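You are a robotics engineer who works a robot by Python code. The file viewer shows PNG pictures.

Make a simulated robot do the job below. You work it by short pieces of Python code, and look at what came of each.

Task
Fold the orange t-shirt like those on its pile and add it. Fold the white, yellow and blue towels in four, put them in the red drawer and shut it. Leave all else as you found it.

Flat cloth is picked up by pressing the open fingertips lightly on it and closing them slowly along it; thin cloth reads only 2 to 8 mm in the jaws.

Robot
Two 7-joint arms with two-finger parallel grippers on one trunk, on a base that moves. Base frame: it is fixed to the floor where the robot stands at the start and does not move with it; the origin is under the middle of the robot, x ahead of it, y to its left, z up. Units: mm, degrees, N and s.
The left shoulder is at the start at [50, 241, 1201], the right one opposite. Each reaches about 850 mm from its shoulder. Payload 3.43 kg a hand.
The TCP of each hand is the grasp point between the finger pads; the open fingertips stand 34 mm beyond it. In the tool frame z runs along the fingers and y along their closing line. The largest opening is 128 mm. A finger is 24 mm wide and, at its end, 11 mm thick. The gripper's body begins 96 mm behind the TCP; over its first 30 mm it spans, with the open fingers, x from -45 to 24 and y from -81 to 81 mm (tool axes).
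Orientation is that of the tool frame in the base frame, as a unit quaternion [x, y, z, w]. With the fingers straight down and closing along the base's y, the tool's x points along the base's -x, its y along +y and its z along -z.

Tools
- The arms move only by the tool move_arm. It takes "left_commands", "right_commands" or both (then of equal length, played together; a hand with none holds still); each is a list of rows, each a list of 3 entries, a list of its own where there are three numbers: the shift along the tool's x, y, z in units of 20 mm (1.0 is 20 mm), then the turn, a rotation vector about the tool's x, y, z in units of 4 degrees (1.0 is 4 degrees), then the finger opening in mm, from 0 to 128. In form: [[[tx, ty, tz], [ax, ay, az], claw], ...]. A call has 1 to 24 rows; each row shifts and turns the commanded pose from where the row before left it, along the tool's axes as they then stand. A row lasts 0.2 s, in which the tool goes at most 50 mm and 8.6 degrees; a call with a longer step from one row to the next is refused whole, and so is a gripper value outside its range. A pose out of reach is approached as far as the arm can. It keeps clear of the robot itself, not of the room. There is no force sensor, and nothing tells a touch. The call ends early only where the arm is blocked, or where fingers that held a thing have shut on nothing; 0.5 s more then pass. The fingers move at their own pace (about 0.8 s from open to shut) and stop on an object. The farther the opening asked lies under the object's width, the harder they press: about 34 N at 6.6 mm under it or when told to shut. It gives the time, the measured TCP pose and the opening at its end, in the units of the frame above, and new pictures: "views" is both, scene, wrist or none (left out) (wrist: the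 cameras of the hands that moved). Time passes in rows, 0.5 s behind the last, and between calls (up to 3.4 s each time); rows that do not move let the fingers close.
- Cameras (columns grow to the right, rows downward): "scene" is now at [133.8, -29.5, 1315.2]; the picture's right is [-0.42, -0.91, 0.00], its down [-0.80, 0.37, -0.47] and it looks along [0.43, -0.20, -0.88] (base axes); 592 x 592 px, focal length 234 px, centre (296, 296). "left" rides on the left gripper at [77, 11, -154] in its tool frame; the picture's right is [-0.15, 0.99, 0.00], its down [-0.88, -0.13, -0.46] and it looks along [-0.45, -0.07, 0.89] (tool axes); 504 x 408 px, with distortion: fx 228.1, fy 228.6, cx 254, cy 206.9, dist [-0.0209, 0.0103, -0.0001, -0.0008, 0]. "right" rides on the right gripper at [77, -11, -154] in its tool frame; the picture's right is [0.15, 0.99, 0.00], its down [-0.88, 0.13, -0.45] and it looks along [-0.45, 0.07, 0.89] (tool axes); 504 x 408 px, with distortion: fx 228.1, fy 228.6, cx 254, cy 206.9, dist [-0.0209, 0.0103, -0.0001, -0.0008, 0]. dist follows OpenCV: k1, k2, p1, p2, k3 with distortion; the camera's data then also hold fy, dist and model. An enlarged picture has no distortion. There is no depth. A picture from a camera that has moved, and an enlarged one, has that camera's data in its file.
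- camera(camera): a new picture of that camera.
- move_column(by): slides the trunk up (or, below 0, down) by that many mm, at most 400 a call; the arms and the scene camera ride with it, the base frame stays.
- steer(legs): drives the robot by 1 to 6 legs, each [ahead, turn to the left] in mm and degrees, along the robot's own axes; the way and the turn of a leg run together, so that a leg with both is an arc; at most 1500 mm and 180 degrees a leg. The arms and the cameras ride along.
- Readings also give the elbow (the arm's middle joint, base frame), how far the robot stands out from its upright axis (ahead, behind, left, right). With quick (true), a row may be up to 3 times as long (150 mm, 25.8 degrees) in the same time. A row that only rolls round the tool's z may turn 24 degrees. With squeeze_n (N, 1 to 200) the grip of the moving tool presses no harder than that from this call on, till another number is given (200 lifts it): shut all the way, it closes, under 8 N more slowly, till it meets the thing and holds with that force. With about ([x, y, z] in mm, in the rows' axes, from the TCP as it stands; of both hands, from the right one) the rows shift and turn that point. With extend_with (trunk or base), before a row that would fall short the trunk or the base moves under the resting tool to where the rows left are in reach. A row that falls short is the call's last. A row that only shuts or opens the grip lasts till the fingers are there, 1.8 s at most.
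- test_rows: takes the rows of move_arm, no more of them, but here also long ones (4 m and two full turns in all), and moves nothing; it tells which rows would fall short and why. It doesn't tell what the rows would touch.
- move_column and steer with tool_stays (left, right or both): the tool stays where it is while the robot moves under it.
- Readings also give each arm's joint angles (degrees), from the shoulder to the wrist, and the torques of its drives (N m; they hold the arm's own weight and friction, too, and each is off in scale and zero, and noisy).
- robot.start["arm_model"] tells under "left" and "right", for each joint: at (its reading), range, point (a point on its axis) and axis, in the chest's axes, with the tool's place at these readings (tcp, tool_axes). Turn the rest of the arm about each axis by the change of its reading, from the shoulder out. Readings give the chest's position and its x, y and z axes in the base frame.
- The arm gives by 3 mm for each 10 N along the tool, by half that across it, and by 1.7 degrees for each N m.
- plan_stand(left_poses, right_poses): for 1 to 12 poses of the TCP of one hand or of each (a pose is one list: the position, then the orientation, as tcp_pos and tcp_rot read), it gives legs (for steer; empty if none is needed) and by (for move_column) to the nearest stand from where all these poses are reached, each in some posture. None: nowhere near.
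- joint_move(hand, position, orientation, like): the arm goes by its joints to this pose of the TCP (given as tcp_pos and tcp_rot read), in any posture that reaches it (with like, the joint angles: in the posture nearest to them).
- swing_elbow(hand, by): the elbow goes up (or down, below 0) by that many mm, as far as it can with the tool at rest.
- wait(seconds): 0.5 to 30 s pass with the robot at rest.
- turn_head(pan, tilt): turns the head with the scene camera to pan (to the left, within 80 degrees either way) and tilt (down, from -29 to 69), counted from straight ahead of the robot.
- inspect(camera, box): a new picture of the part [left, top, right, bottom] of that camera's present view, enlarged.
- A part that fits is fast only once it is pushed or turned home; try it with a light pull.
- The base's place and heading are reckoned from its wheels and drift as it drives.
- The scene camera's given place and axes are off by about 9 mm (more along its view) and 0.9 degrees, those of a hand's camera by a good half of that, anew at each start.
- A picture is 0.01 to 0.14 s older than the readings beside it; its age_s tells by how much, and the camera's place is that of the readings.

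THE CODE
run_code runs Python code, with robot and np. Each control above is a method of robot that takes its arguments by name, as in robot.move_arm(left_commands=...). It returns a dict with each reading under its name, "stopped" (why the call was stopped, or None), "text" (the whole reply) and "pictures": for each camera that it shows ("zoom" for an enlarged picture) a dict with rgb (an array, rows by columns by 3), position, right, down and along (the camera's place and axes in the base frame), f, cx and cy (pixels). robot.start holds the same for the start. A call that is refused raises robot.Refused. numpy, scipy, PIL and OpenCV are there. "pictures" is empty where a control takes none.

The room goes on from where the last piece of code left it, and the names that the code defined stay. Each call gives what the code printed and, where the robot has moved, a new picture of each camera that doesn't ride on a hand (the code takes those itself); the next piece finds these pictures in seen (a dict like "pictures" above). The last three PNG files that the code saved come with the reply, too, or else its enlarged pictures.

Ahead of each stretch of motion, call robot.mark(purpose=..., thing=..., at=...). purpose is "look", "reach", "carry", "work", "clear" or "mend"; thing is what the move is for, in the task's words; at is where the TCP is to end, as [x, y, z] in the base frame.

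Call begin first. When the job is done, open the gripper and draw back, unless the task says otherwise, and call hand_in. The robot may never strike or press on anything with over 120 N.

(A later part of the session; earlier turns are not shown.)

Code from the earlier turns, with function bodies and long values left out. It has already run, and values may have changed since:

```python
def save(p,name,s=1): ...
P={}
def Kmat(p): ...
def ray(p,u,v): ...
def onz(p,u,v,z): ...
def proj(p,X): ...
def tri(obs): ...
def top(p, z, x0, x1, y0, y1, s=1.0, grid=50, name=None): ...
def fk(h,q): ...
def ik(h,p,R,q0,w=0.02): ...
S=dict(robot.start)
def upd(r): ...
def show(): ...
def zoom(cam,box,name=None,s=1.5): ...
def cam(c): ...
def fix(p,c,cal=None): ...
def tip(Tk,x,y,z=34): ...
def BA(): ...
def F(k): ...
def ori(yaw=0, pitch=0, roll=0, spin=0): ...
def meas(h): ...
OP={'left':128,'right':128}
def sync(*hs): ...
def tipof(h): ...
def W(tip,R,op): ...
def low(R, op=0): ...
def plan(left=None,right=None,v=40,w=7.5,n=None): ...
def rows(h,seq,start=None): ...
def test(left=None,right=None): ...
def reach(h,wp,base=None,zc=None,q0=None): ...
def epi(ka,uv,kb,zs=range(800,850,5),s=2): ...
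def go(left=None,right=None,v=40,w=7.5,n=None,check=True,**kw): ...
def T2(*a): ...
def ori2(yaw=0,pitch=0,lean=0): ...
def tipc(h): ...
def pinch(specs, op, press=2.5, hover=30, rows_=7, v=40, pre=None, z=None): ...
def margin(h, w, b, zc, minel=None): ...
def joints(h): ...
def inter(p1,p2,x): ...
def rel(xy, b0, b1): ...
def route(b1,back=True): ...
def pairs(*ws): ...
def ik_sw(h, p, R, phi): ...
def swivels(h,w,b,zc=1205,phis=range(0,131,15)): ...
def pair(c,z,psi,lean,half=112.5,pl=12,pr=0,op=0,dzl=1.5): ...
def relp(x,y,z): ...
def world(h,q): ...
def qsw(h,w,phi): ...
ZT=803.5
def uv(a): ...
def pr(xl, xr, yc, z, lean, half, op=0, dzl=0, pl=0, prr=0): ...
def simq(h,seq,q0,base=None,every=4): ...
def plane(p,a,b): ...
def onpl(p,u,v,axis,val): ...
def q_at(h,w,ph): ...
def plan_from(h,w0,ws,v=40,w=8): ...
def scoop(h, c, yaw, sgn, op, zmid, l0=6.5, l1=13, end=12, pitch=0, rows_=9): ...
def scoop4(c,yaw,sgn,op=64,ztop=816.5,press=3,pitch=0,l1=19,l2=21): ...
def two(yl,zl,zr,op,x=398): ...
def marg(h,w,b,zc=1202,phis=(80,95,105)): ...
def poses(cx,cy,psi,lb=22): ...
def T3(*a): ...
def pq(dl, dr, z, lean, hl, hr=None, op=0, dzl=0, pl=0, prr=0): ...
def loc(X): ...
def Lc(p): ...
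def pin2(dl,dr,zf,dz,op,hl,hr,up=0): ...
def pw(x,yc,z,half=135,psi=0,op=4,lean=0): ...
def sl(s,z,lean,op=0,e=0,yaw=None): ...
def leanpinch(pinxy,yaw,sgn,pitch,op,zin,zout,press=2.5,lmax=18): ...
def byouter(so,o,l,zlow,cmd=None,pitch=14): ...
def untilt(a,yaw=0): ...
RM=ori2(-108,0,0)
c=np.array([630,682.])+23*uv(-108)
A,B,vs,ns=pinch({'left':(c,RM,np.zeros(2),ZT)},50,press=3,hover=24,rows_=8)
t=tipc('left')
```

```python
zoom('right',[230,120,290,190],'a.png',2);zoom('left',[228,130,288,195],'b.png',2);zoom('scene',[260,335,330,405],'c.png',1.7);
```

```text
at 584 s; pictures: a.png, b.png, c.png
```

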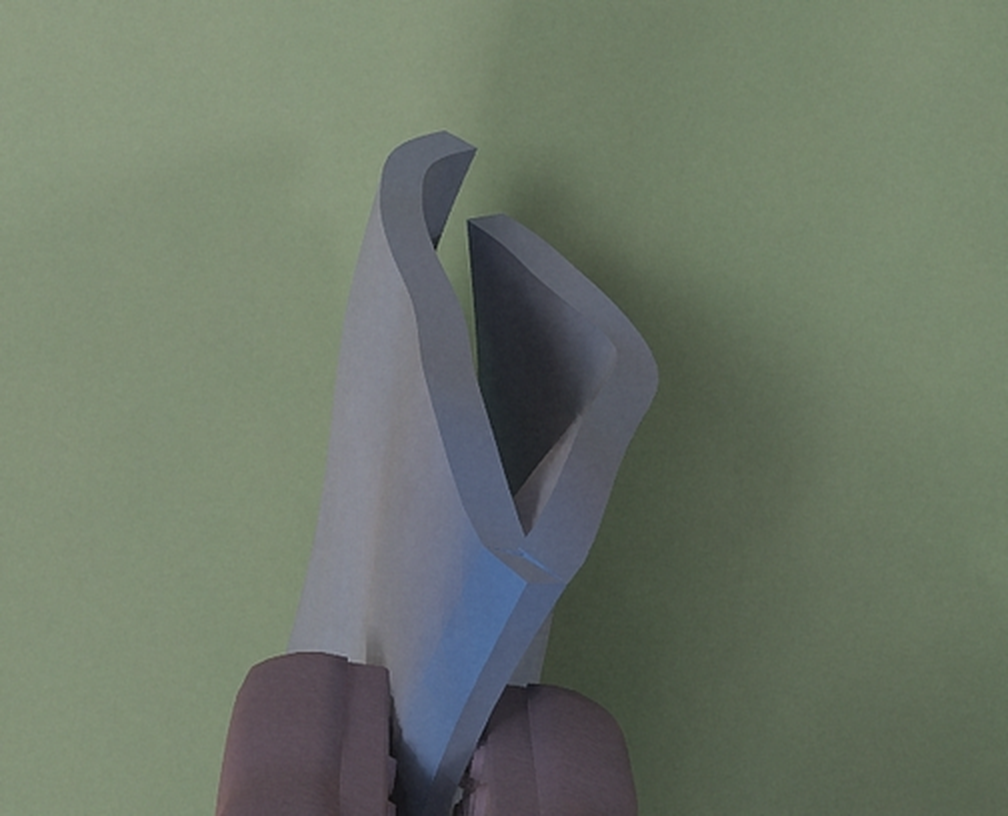

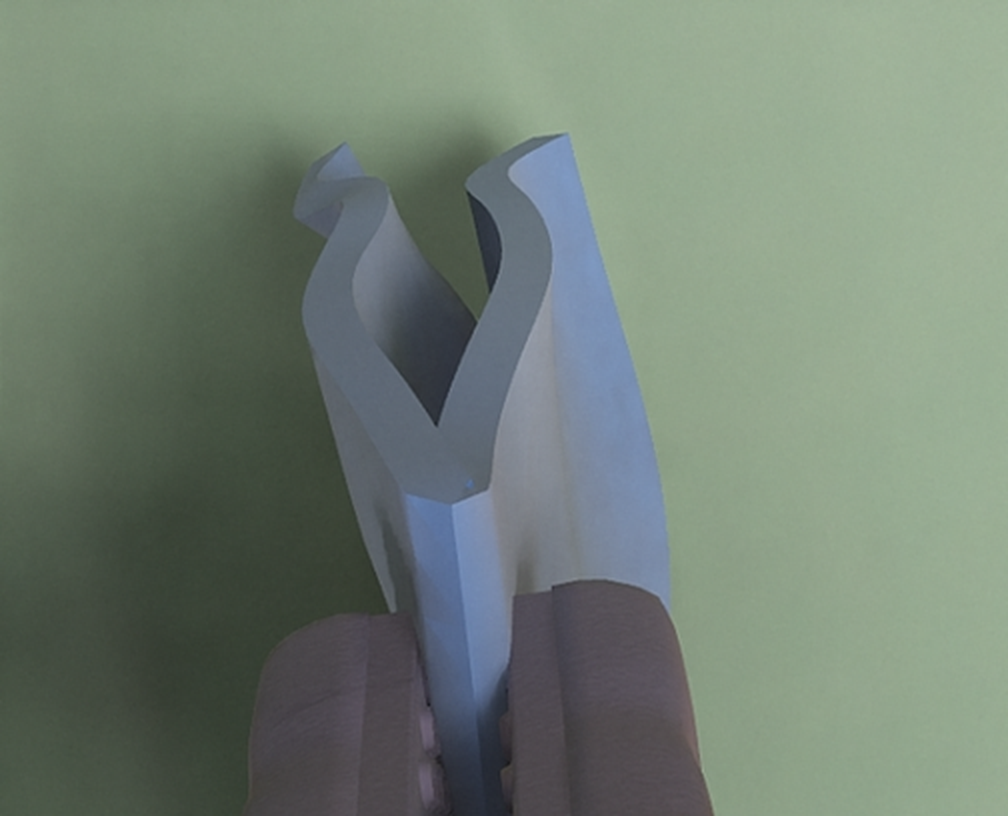

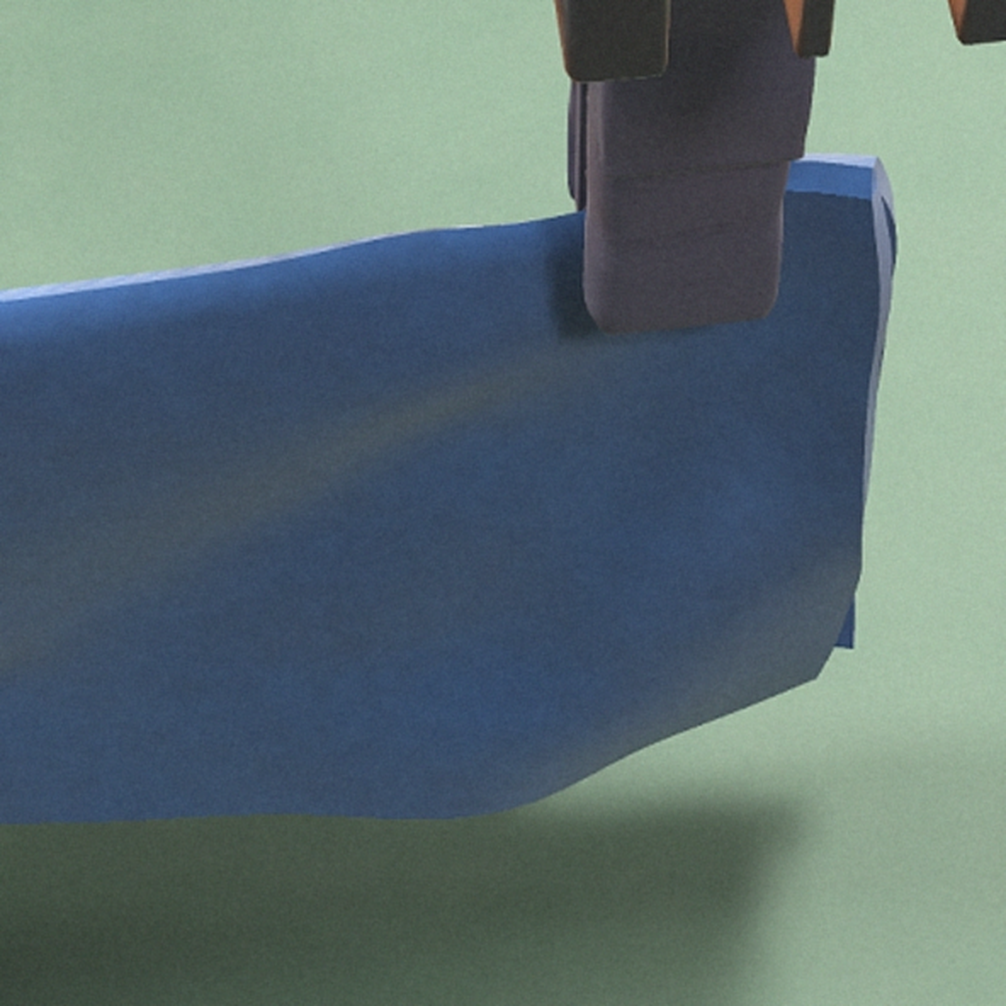

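```python
def pb(x,yc,z,lean,op=0,half=201.5,psi=-11.3): return pw(x,yc,z,half=half,psi=psi,op=op,lean=lean)
ws=[pb(668,440,945,2),pb(688,424,926,4),pb(672,427,906,8),pb(628,436,868,16),pb(590,443,836,21),pb(576,446,820,21)]
Lw,Rw=pairs(*ws)
robot.mark(purpose='work',thing='blue towel, first fold',at=[float(a) for a in Rw[-1][0]])
go(Lw,Rw,v=[18,12,13,18,17,11],w=6)
P['l343']=cam('left');P['r343']=cam('right');P['z343']=zoom('scene',[80,260,380,560],'a.png',1.7);save(P['l343'],'b.png',2);save(P['r343'],'c.png',2)
```

```text
left tip [615.4 643.7 818.7] err [ 0.2  0.1 -1.2] ang 0.5 open 4.3 elb [452.0, 930.0, 1189.0] q [74.0, 87.5, -110.8, 141.8, 37.8, -62.3, -13.7]
right tip [535.8 250.  819.7] err [-0.6  1.7 -0.2] ang 0.3 open 5.8 elb [390.0, -21.0, 1125.0] q [74.3, 28.7, -104.2, 126.8, 44.9, -84.0, 7.4]
at 589 s; pictures: scene, a.png, b.png, c.png
```

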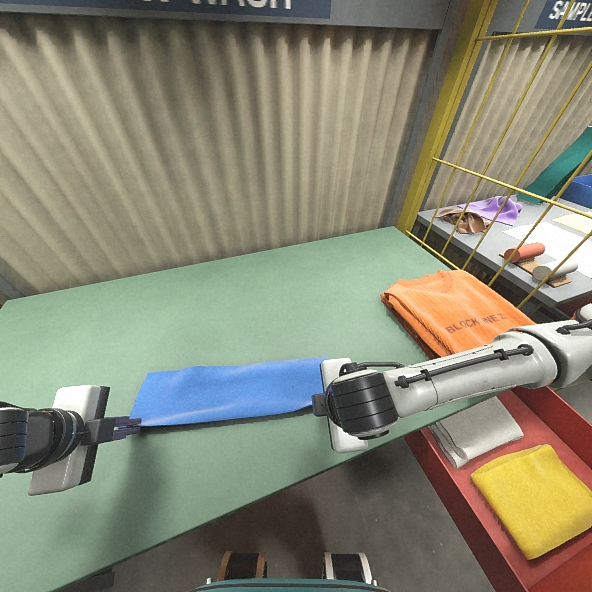

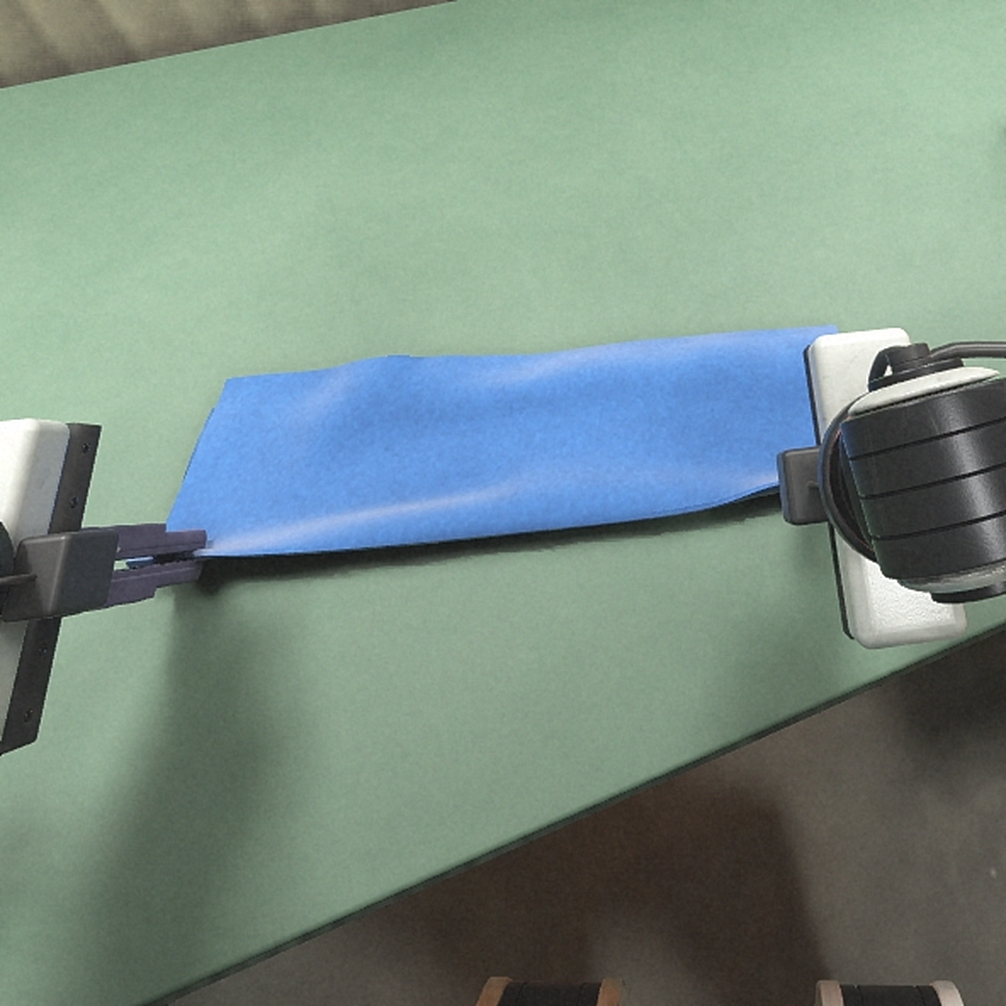

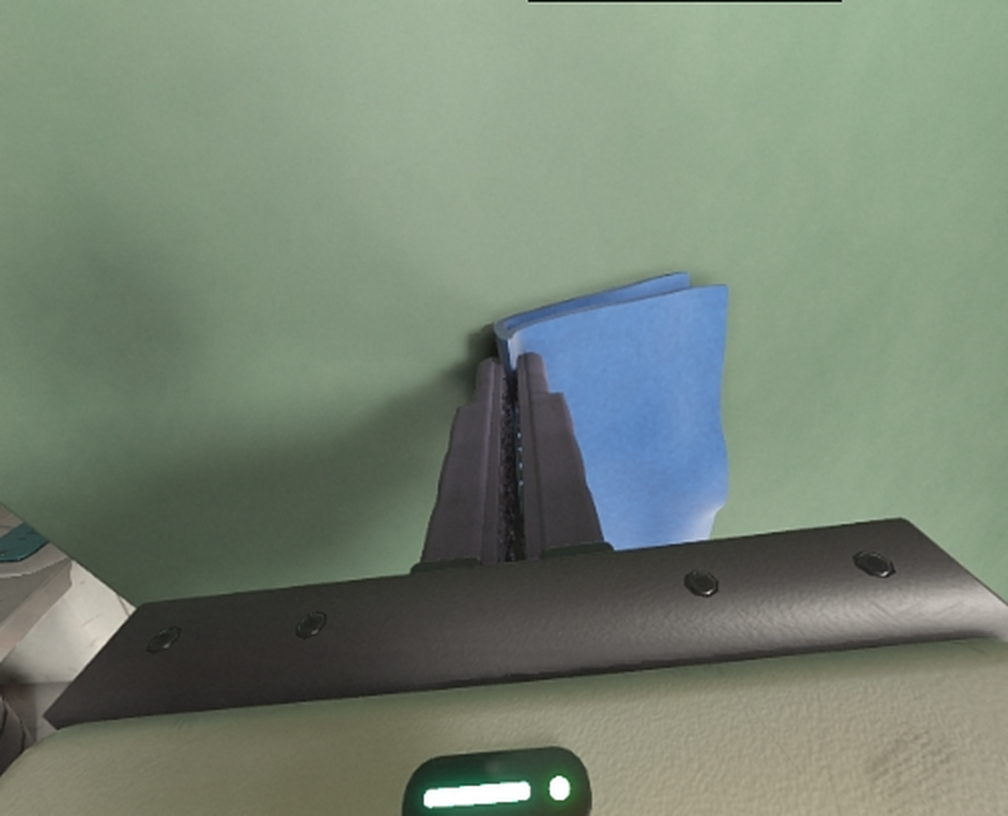

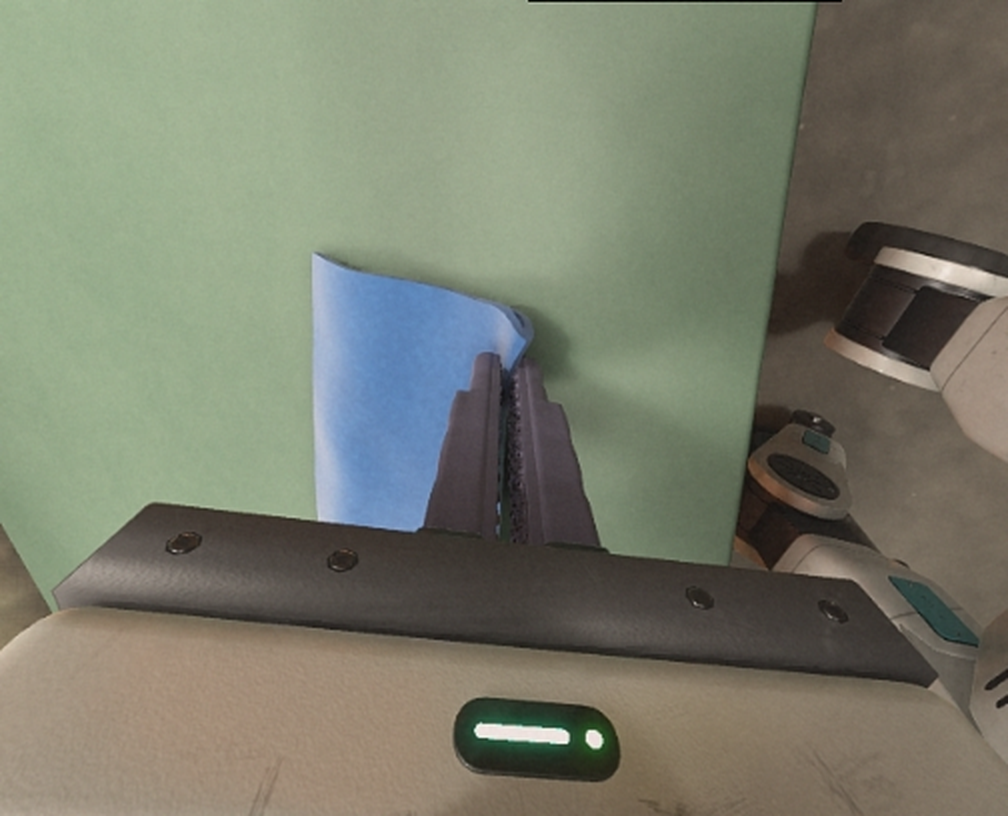

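```python
ws=[pb(562,449,821,16,op=42),pb(560,449,860,10,op=48)]
Lw,Rw=pairs(*ws)
robot.mark(purpose='clear',thing='blue towel',at=[float(a) for a in Rw[-1][0]])
go(Lw,Rw,v=[10,20],n=[4,1],w=6)
YW=-11.3;eS=uv(YW);nS=uv(YW+90)
robot.mark(purpose='reach',thing='blue towel, end of both layers',at=[660,628,835])
go([W((630,640,868),ori2(-55,0,0),56),W((660,632,845),ori2(YW,0,-6.5),62)],[W((525,160,890),ori2(35,0,-4),60),W((528,60,905),ori2(-8,0,0),72)],v=30,w=8.2)
P['l344']=cam('left');save(P['l344'],'a.png',2);P['z344']=zoom('scene',[100,280,360,540]);top(F('z344'),806,480,780,160,700,1.9,50,'b.png');top(F('l344'),806,560,780,540,720,4,25,'c.png');
```

```text
left tip [599.8 646.7 859.3] err [ 0.4  0.2 -0.7] ang 0.3 open 48.2 elb [453.0, 930.0, 1197.0] q [81.2, 88.0, -102.2, 141.0, 64.1, -72.6, -25.7]
right tip [519.8 252.3 860.2] err [-0.7  0.9  0.2] ang 0.1 open 47.5 elb [393.0, -27.0, 1155.0] q [79.9, 29.6, -96.9, 124.9, 66.0, -85.4, 0.3]
left tip [660.2 632.3 843.2] err [ 0.3  0.3 -1.8] ang 0.4 open 61.6 elb [503.0, 902.0, 1190.0] q [82.6, 77.2, -99.9, 116.9, 85.4, -70.9, 46.9]
right tip [527.5  60.6 904.4] err [-0.6  0.5 -0.6] ang 0.3 open 71.6 elb [275.0, -104.0, 1176.0] q [80.8, 56.2, -84.3, 111.7, 84.6, -89.8, 45.1]
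at 593 s; pictures: scene, a.png, b.png, c.png
```

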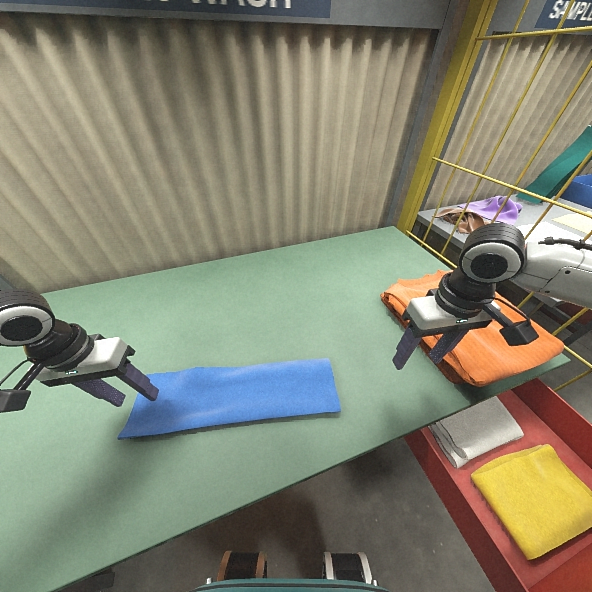

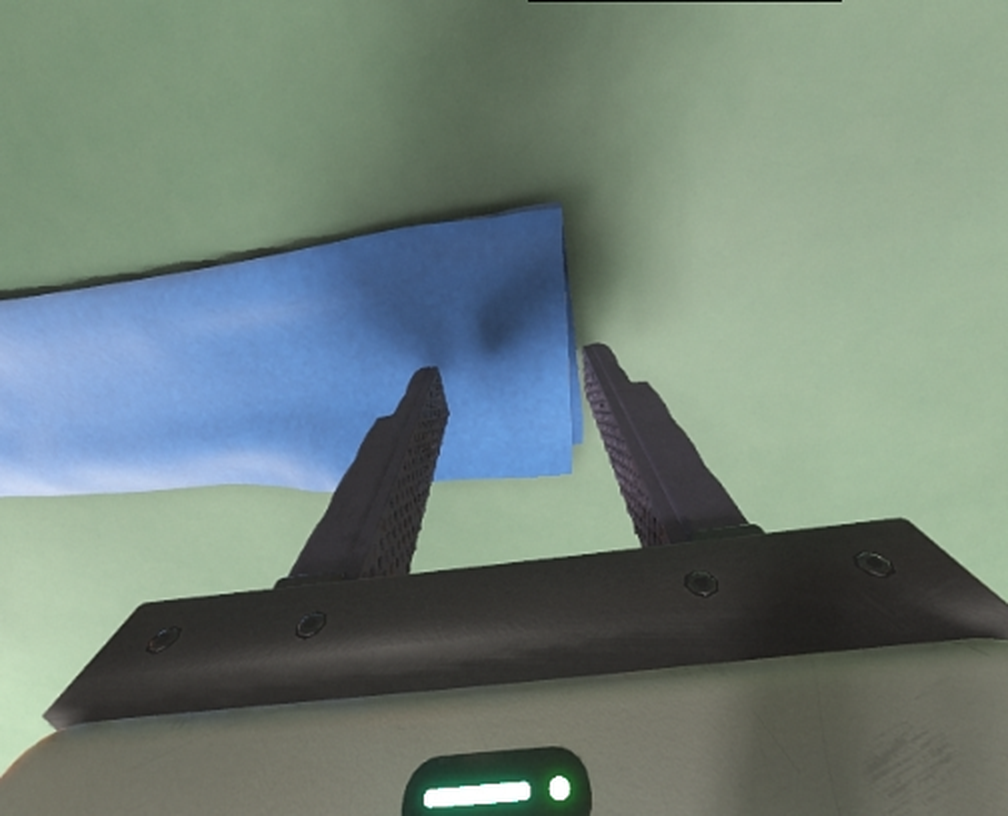

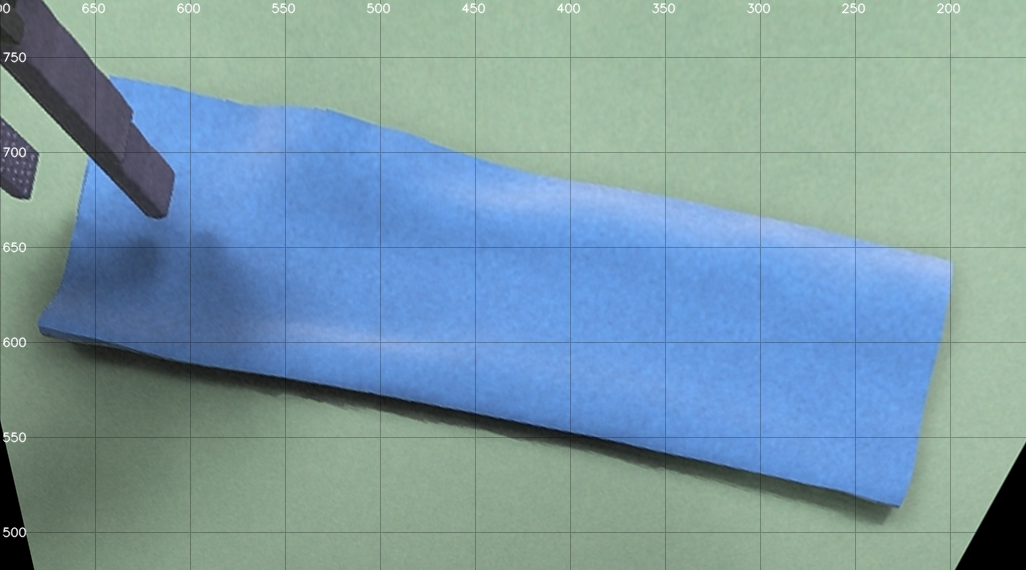

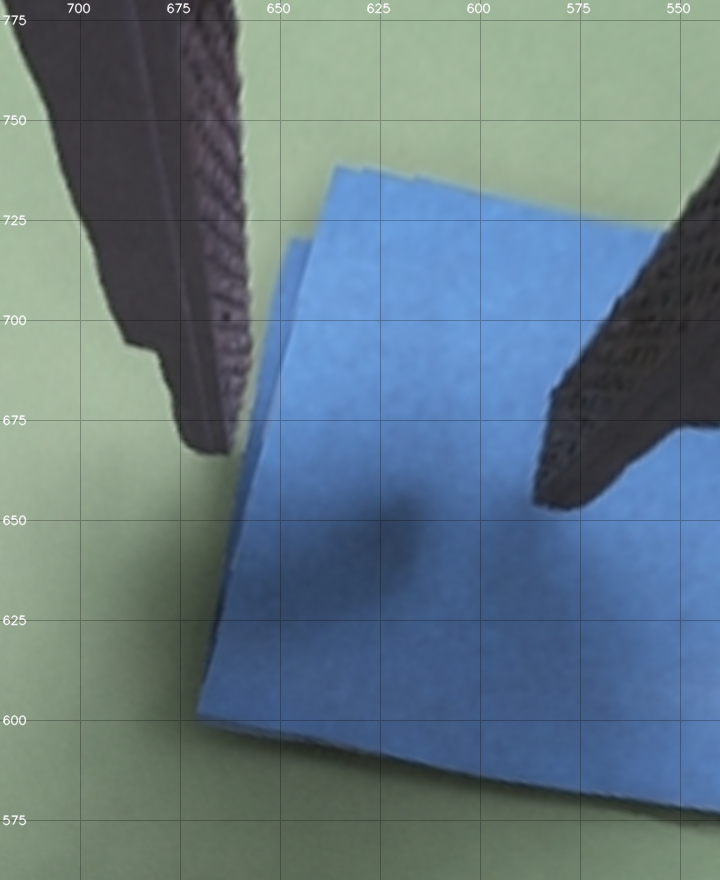

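```python
YW=-11.6;eS=uv(YW);nS=uv(YW+90);EL=np.array([666,657.5]);ER=np.array([578,212.])
c=EL-27.5*nS
A,B,vs,ns=scoop('left',c,YW,-1,62,801.3)
go(A,v=vs);go(B,n=ns)
t=tipc('left')
robot.mark(purpose='work',thing='blue towel, second fold',at=[*(ER+55*nS),868])
go([W(t+[*(-22*nS),45],ori2(YW,0,-8),0)],v=18)
P['l345']=cam('left');save(P['l345'],'a.png',2);P['z345']=zoom('scene',[80,320,230,470],'b.png',1.7)
```

```text
left tip [660.7 630.7 805.7] err [0.4 0.1 4.4] ang 0.3 open 61.2 elb [513.0, 894.0, 1179.0] q [77.8, 74.6, -101.7, 114.0, 81.8, -65.6, 46.9]
left tip [657.4 607.4 804.3] err [1.9 1.3 3. ] ang 0.1 open 8.6 elb [509.0, 896.0, 1177.0] q [75.9, 75.3, -100.5, 113.1, 86.6, -60.1, 43.2]
left tip [651.6 584.6 845.4] err [ 0.5  0.1 -0.9] ang 0.3 open 8.3 elb [529.0, 882.0, 1188.0] q [83.6, 71.3, -101.1, 118.7, 84.7, -69.4, 54.3]
at 603 s; pictures: scene, a.png, b.png
```

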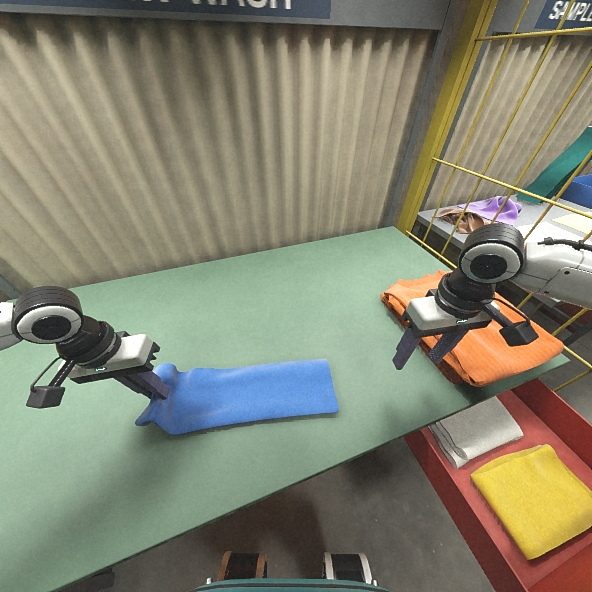

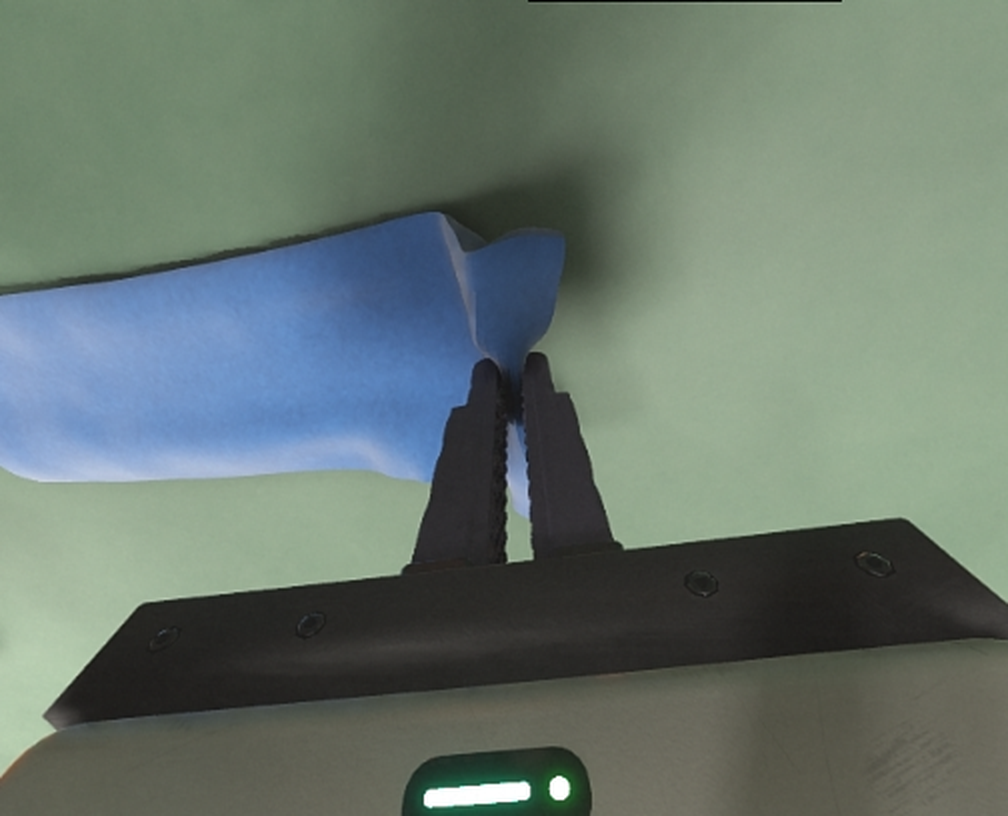

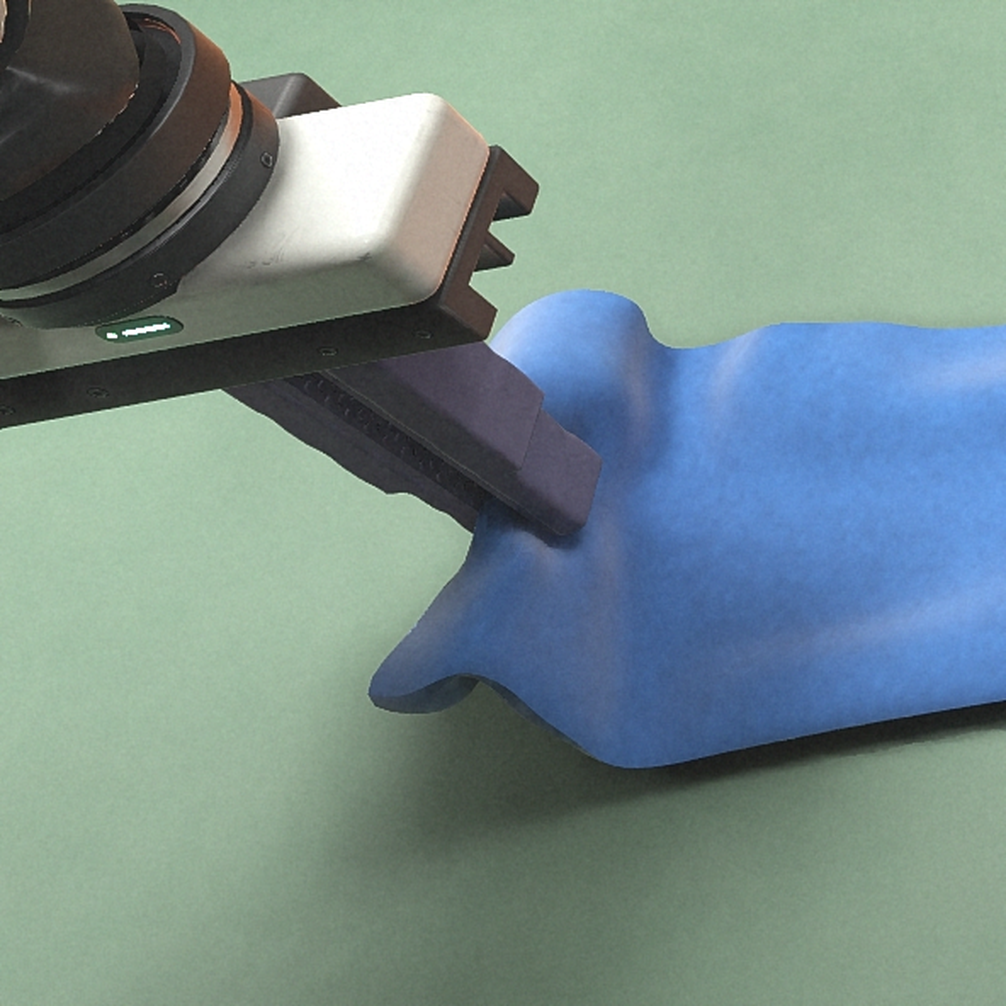

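```python
Lw=[sl(123,905,-4),sl(198,940,2),sl(273,928,8),sl(333,885,12,e=0),sl(376,843,14,e=0)]
go(Lw,v=[24,28,28,24,16])
P['l346']=cam('left');save(P['l346'],'a.png',2);P['z346']=zoom('scene',[200,290,380,470],'b.png',1.7)
top(F('z346'),815,480,720,160,500,2.8,50,'c.png');
```

```text
left tip [590.1 289.4 841.8] err [-0.1  0.3 -1.2] ang 0.4 open 7.6 elb [608.0, 517.0, 1174.1] q [84.9, -2.7, -102.7, 77.8, 87.3, -90.6, 88.0]
at 608 s; pictures: scene, a.png, b.png, c.png
```

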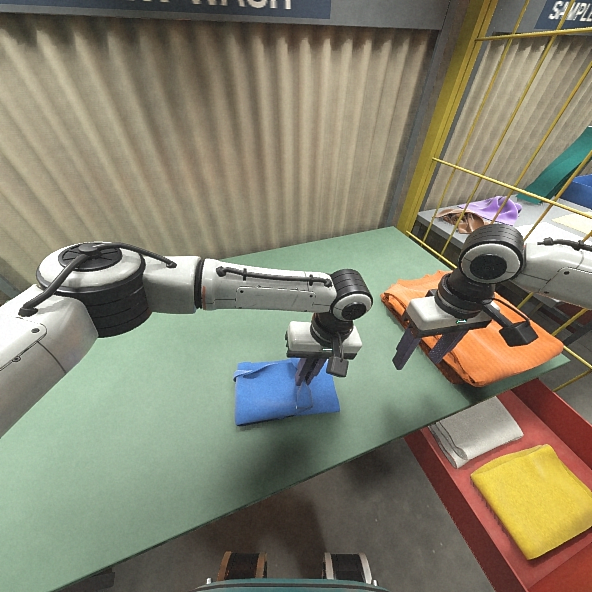

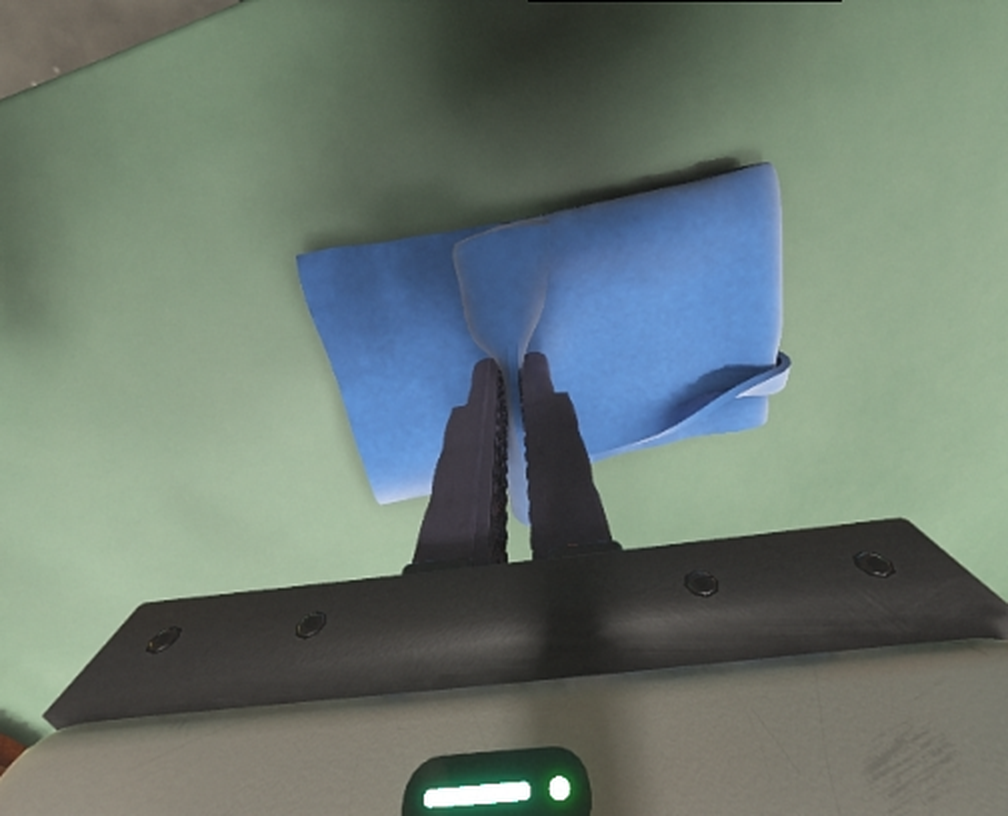

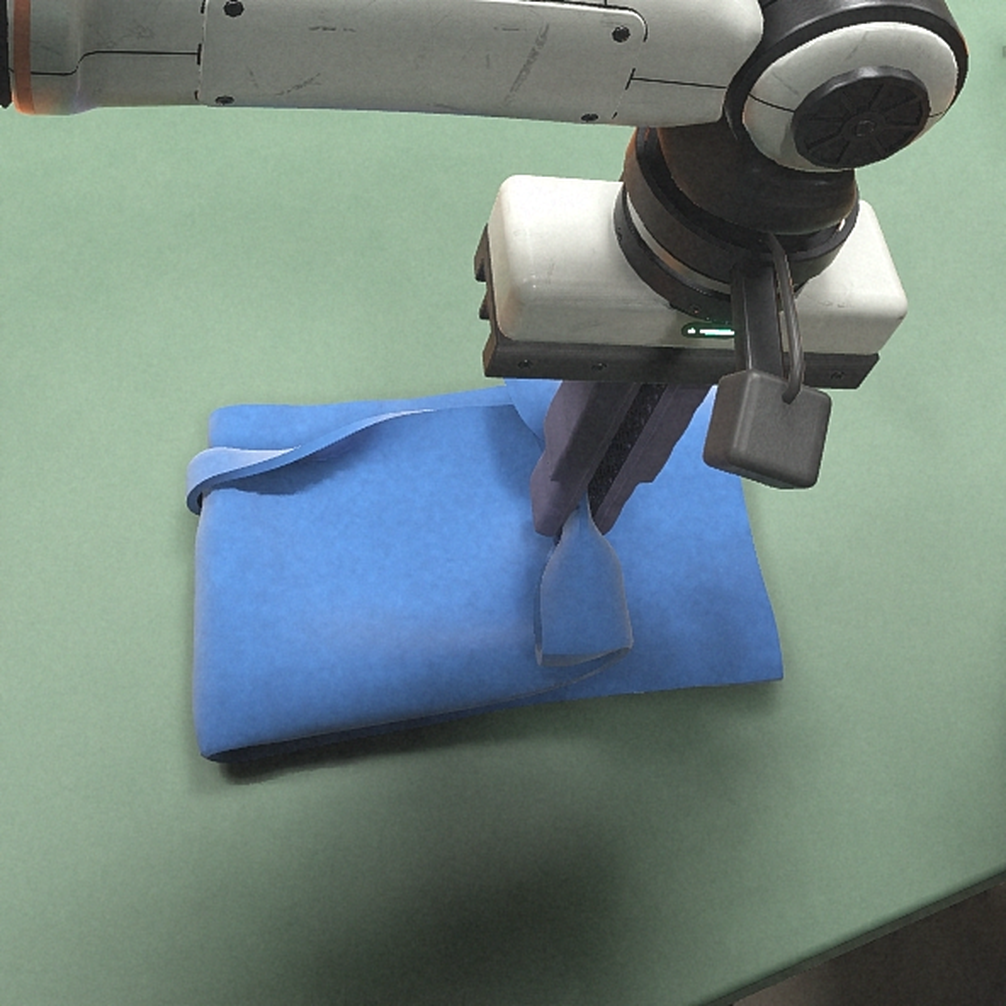

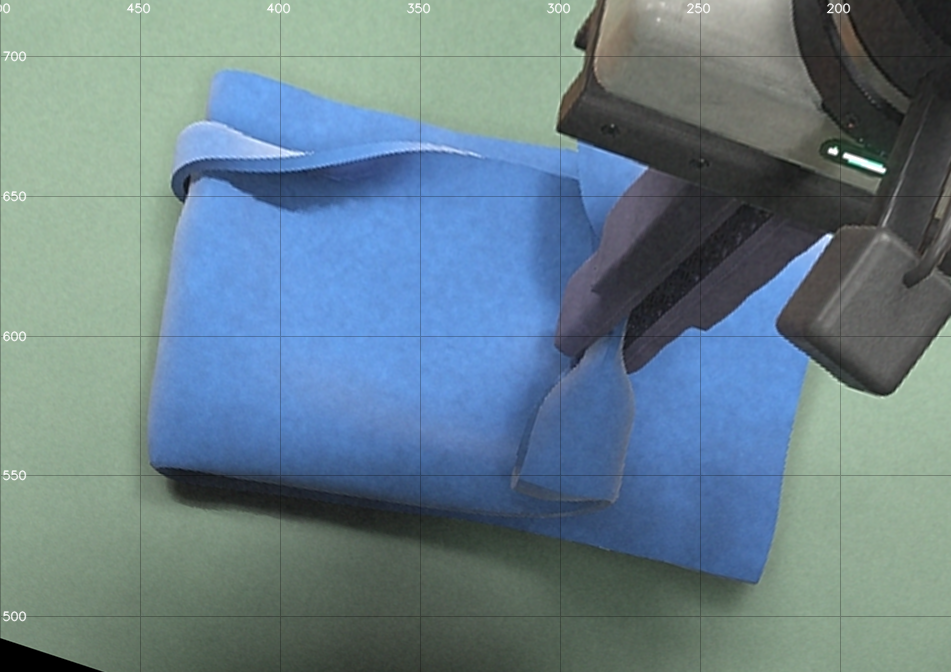

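```python
Lw=[sl(333,885,12),sl(273,928,8),sl(198,940,2),sl(123,905,-4),sl(70,850,-8)]
cR=ER+28*nS
Rw=[W((529,62,905),ori2(-8,0,0),70),W((534,78,903),ori2(-9,0,1),68),W((548,125,895),ori2(-10,0,3),66),W((568,190,872),ori2(-11,0,5),64),W((*(cR-3*nS),840),ori2(YW,0,6.5),62)]
robot.mark(purpose='mend',thing='blue towel, tucked edge',at=[*cR,835])
go(Lw,Rw,v=[22,28,30,28,22])
P['r347']=cam('right');save(P['r347'],'a.png',2);P['z347']=zoom('scene',[100,280,360,540],'b.png',1.7)
top(F('r347'),806,480,700,160,330,4,25,'c.png');
```

```text
left tip [651.8 589.8 848.5] err [ 0.   0.8 -1.5] ang 0.2 open 7.6 elb [525.0, 886.0, 1187.0] q [81.8, 72.3, -98.4, 118.7, 84.9, -70.7, 53.2]
right tip [582.6 237.  839.1] err [-0.5  0.6 -0.9] ang 0.2 open 62.6 elb [387.0, -25.0, 1127.0] q [73.5, 29.6, -87.7, 102.4, 77.2, -81.5, 65.8]
at 612 s; pictures: scene, a.png, b.png, c.png
```

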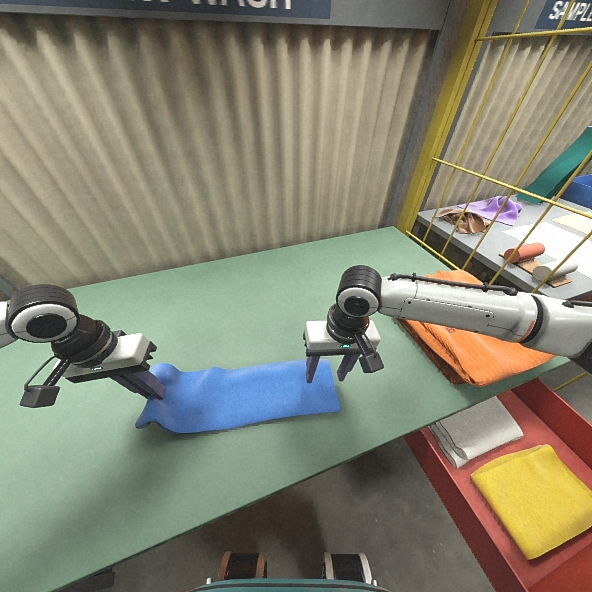

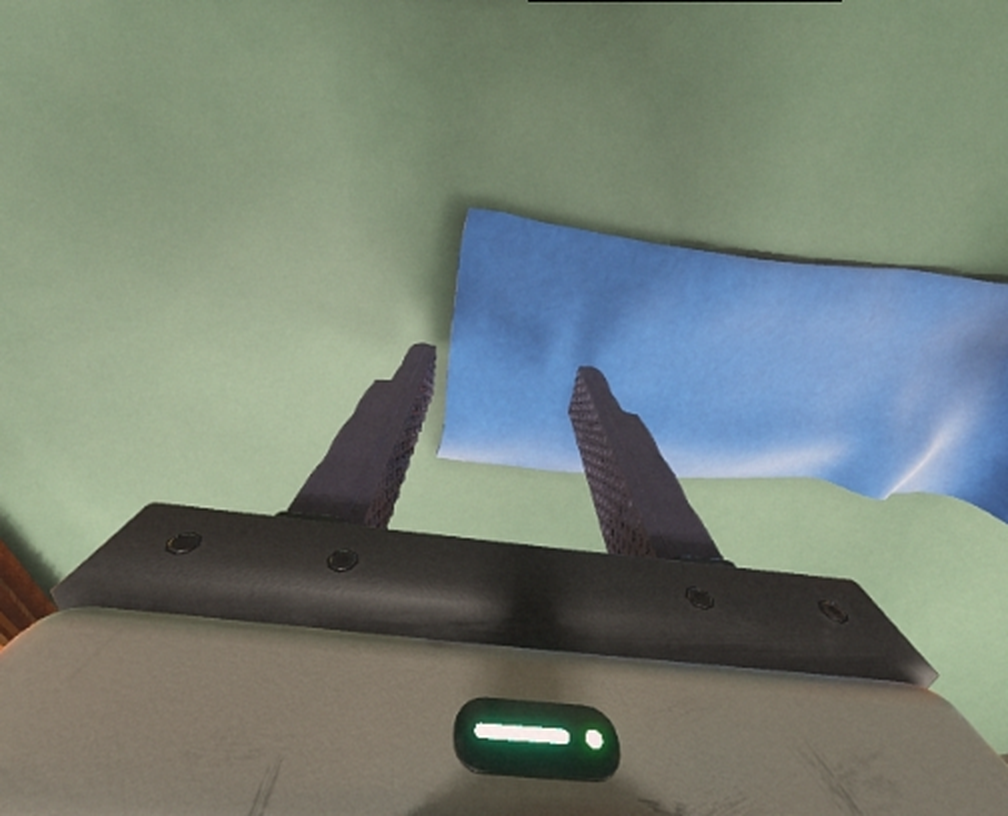

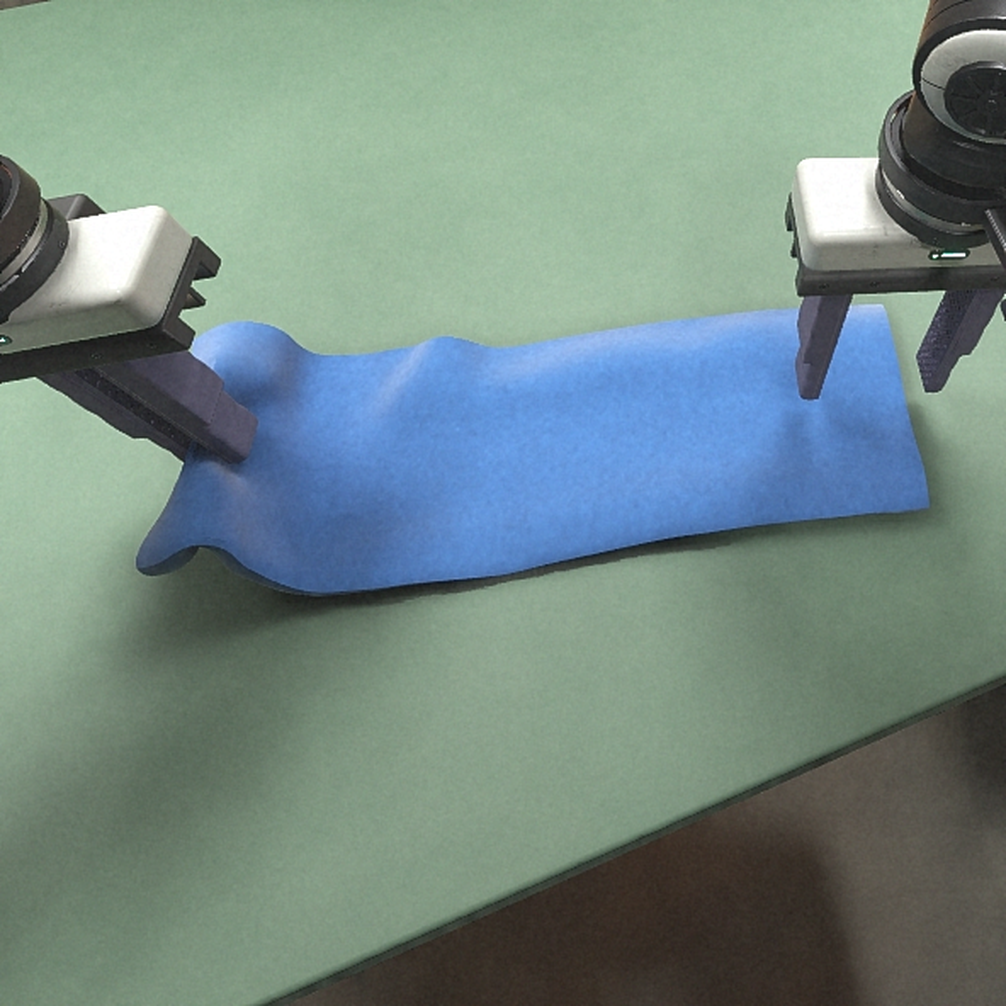

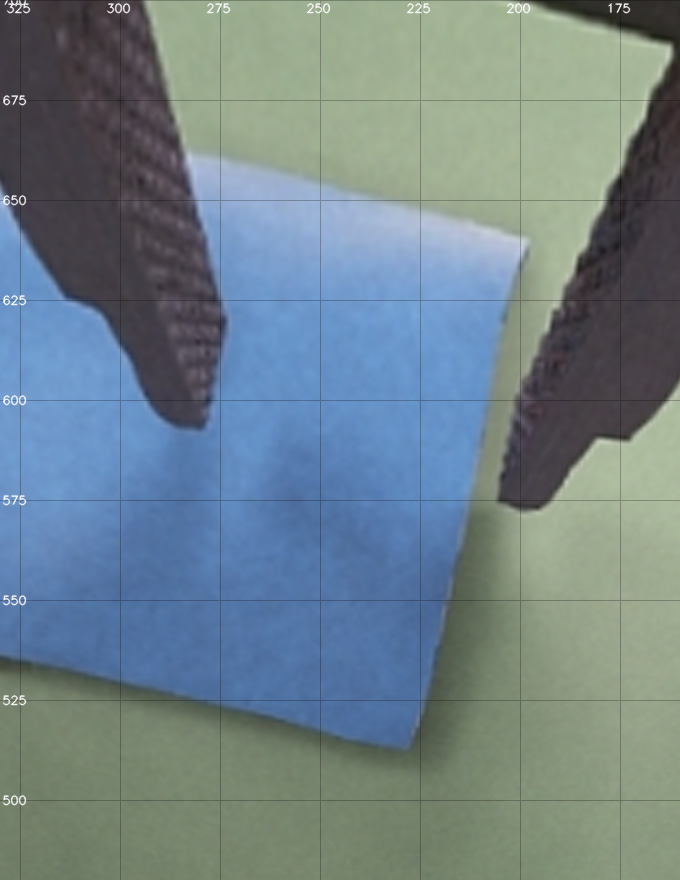

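```python
cR=np.array([559,216.])+27.5*nS
A,B,vs,ns=scoop('right',cR,YW,1,62,801.3)
go(None,A,v=vs);go(None,B,n=ns)
tr=tipc('right');tl=tipc('left');print(np.linalg.norm(tr-tl))
def two2(e,z,gap=0,pitch=0,ln=14,op=0):
    return W((*(tl[:2]+eS*e+nS*gap*.5),z),ori2(YW,pitch,-ln),op),W((*(tr[:2]+eS*e-nS*gap*.5),z),ori2(YW,pitch,ln),op)
Lw,Rw=pairs(two2(4,868,6,2),two2(22,905,12,6))
Rw[0]=W((*(tr[:2]+eS*4-nS*3),845),ori2(YW,2,14),0)
print([np.linalg.norm((a[0]+a[1].apply([0,0,34]))-(b[0]+b[1].apply([0,0,34]))).round() for a,b in zip(Lw,Rw)])
go(Lw,Rw,v=[16,20],w=6)
P['r348']=cam('right');save(P['r348'],'a.png',2);P['z348']=zoom('scene',[100,270,360,530],'b.png',1.7);P['l348']=cam('left');save(P['l348'],'c.png',2)
```

```text
right tip [564.3 243.3 804.5] err [-0.3  0.5  3.2] ang 0.3 open 62.6 elb [379.0, -25.0, 1108.0] q [69.5, 30.0, -90.0, 104.2, 72.4, -78.6, 68.0]
right tip [570.1 267.1 805.7] err [ 0.5 -0.3  4.4] ang 0.1 open 11.2 elb [373.0, -27.0, 1102.0] q [67.8, 31.0, -88.6, 104.0, 74.4, -72.9, 65.9]
335.43960184528214
[np.float64(339.0), np.float64(344.0)]
left tip [675.4 590.9 903.8] err [ 0.8  0.5 -1.2] ang 0.2 open 7.6 elb [495.0, 908.0, 1198.0] q [85.1, 79.4, -92.8, 120.7, 90.4, -69.7, 48.0]
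right tip [589.3 257.3 905. ] err [-0.4  0.2 -0. ] ang 0.4 open 7.9 elb [374.0, -43.0, 1148.0] q [77.2, 34.1, -82.6, 111.4, 79.6, -79.1, 70.4]
at 619 s; pictures: scene, a.png, b.png, c.png
```

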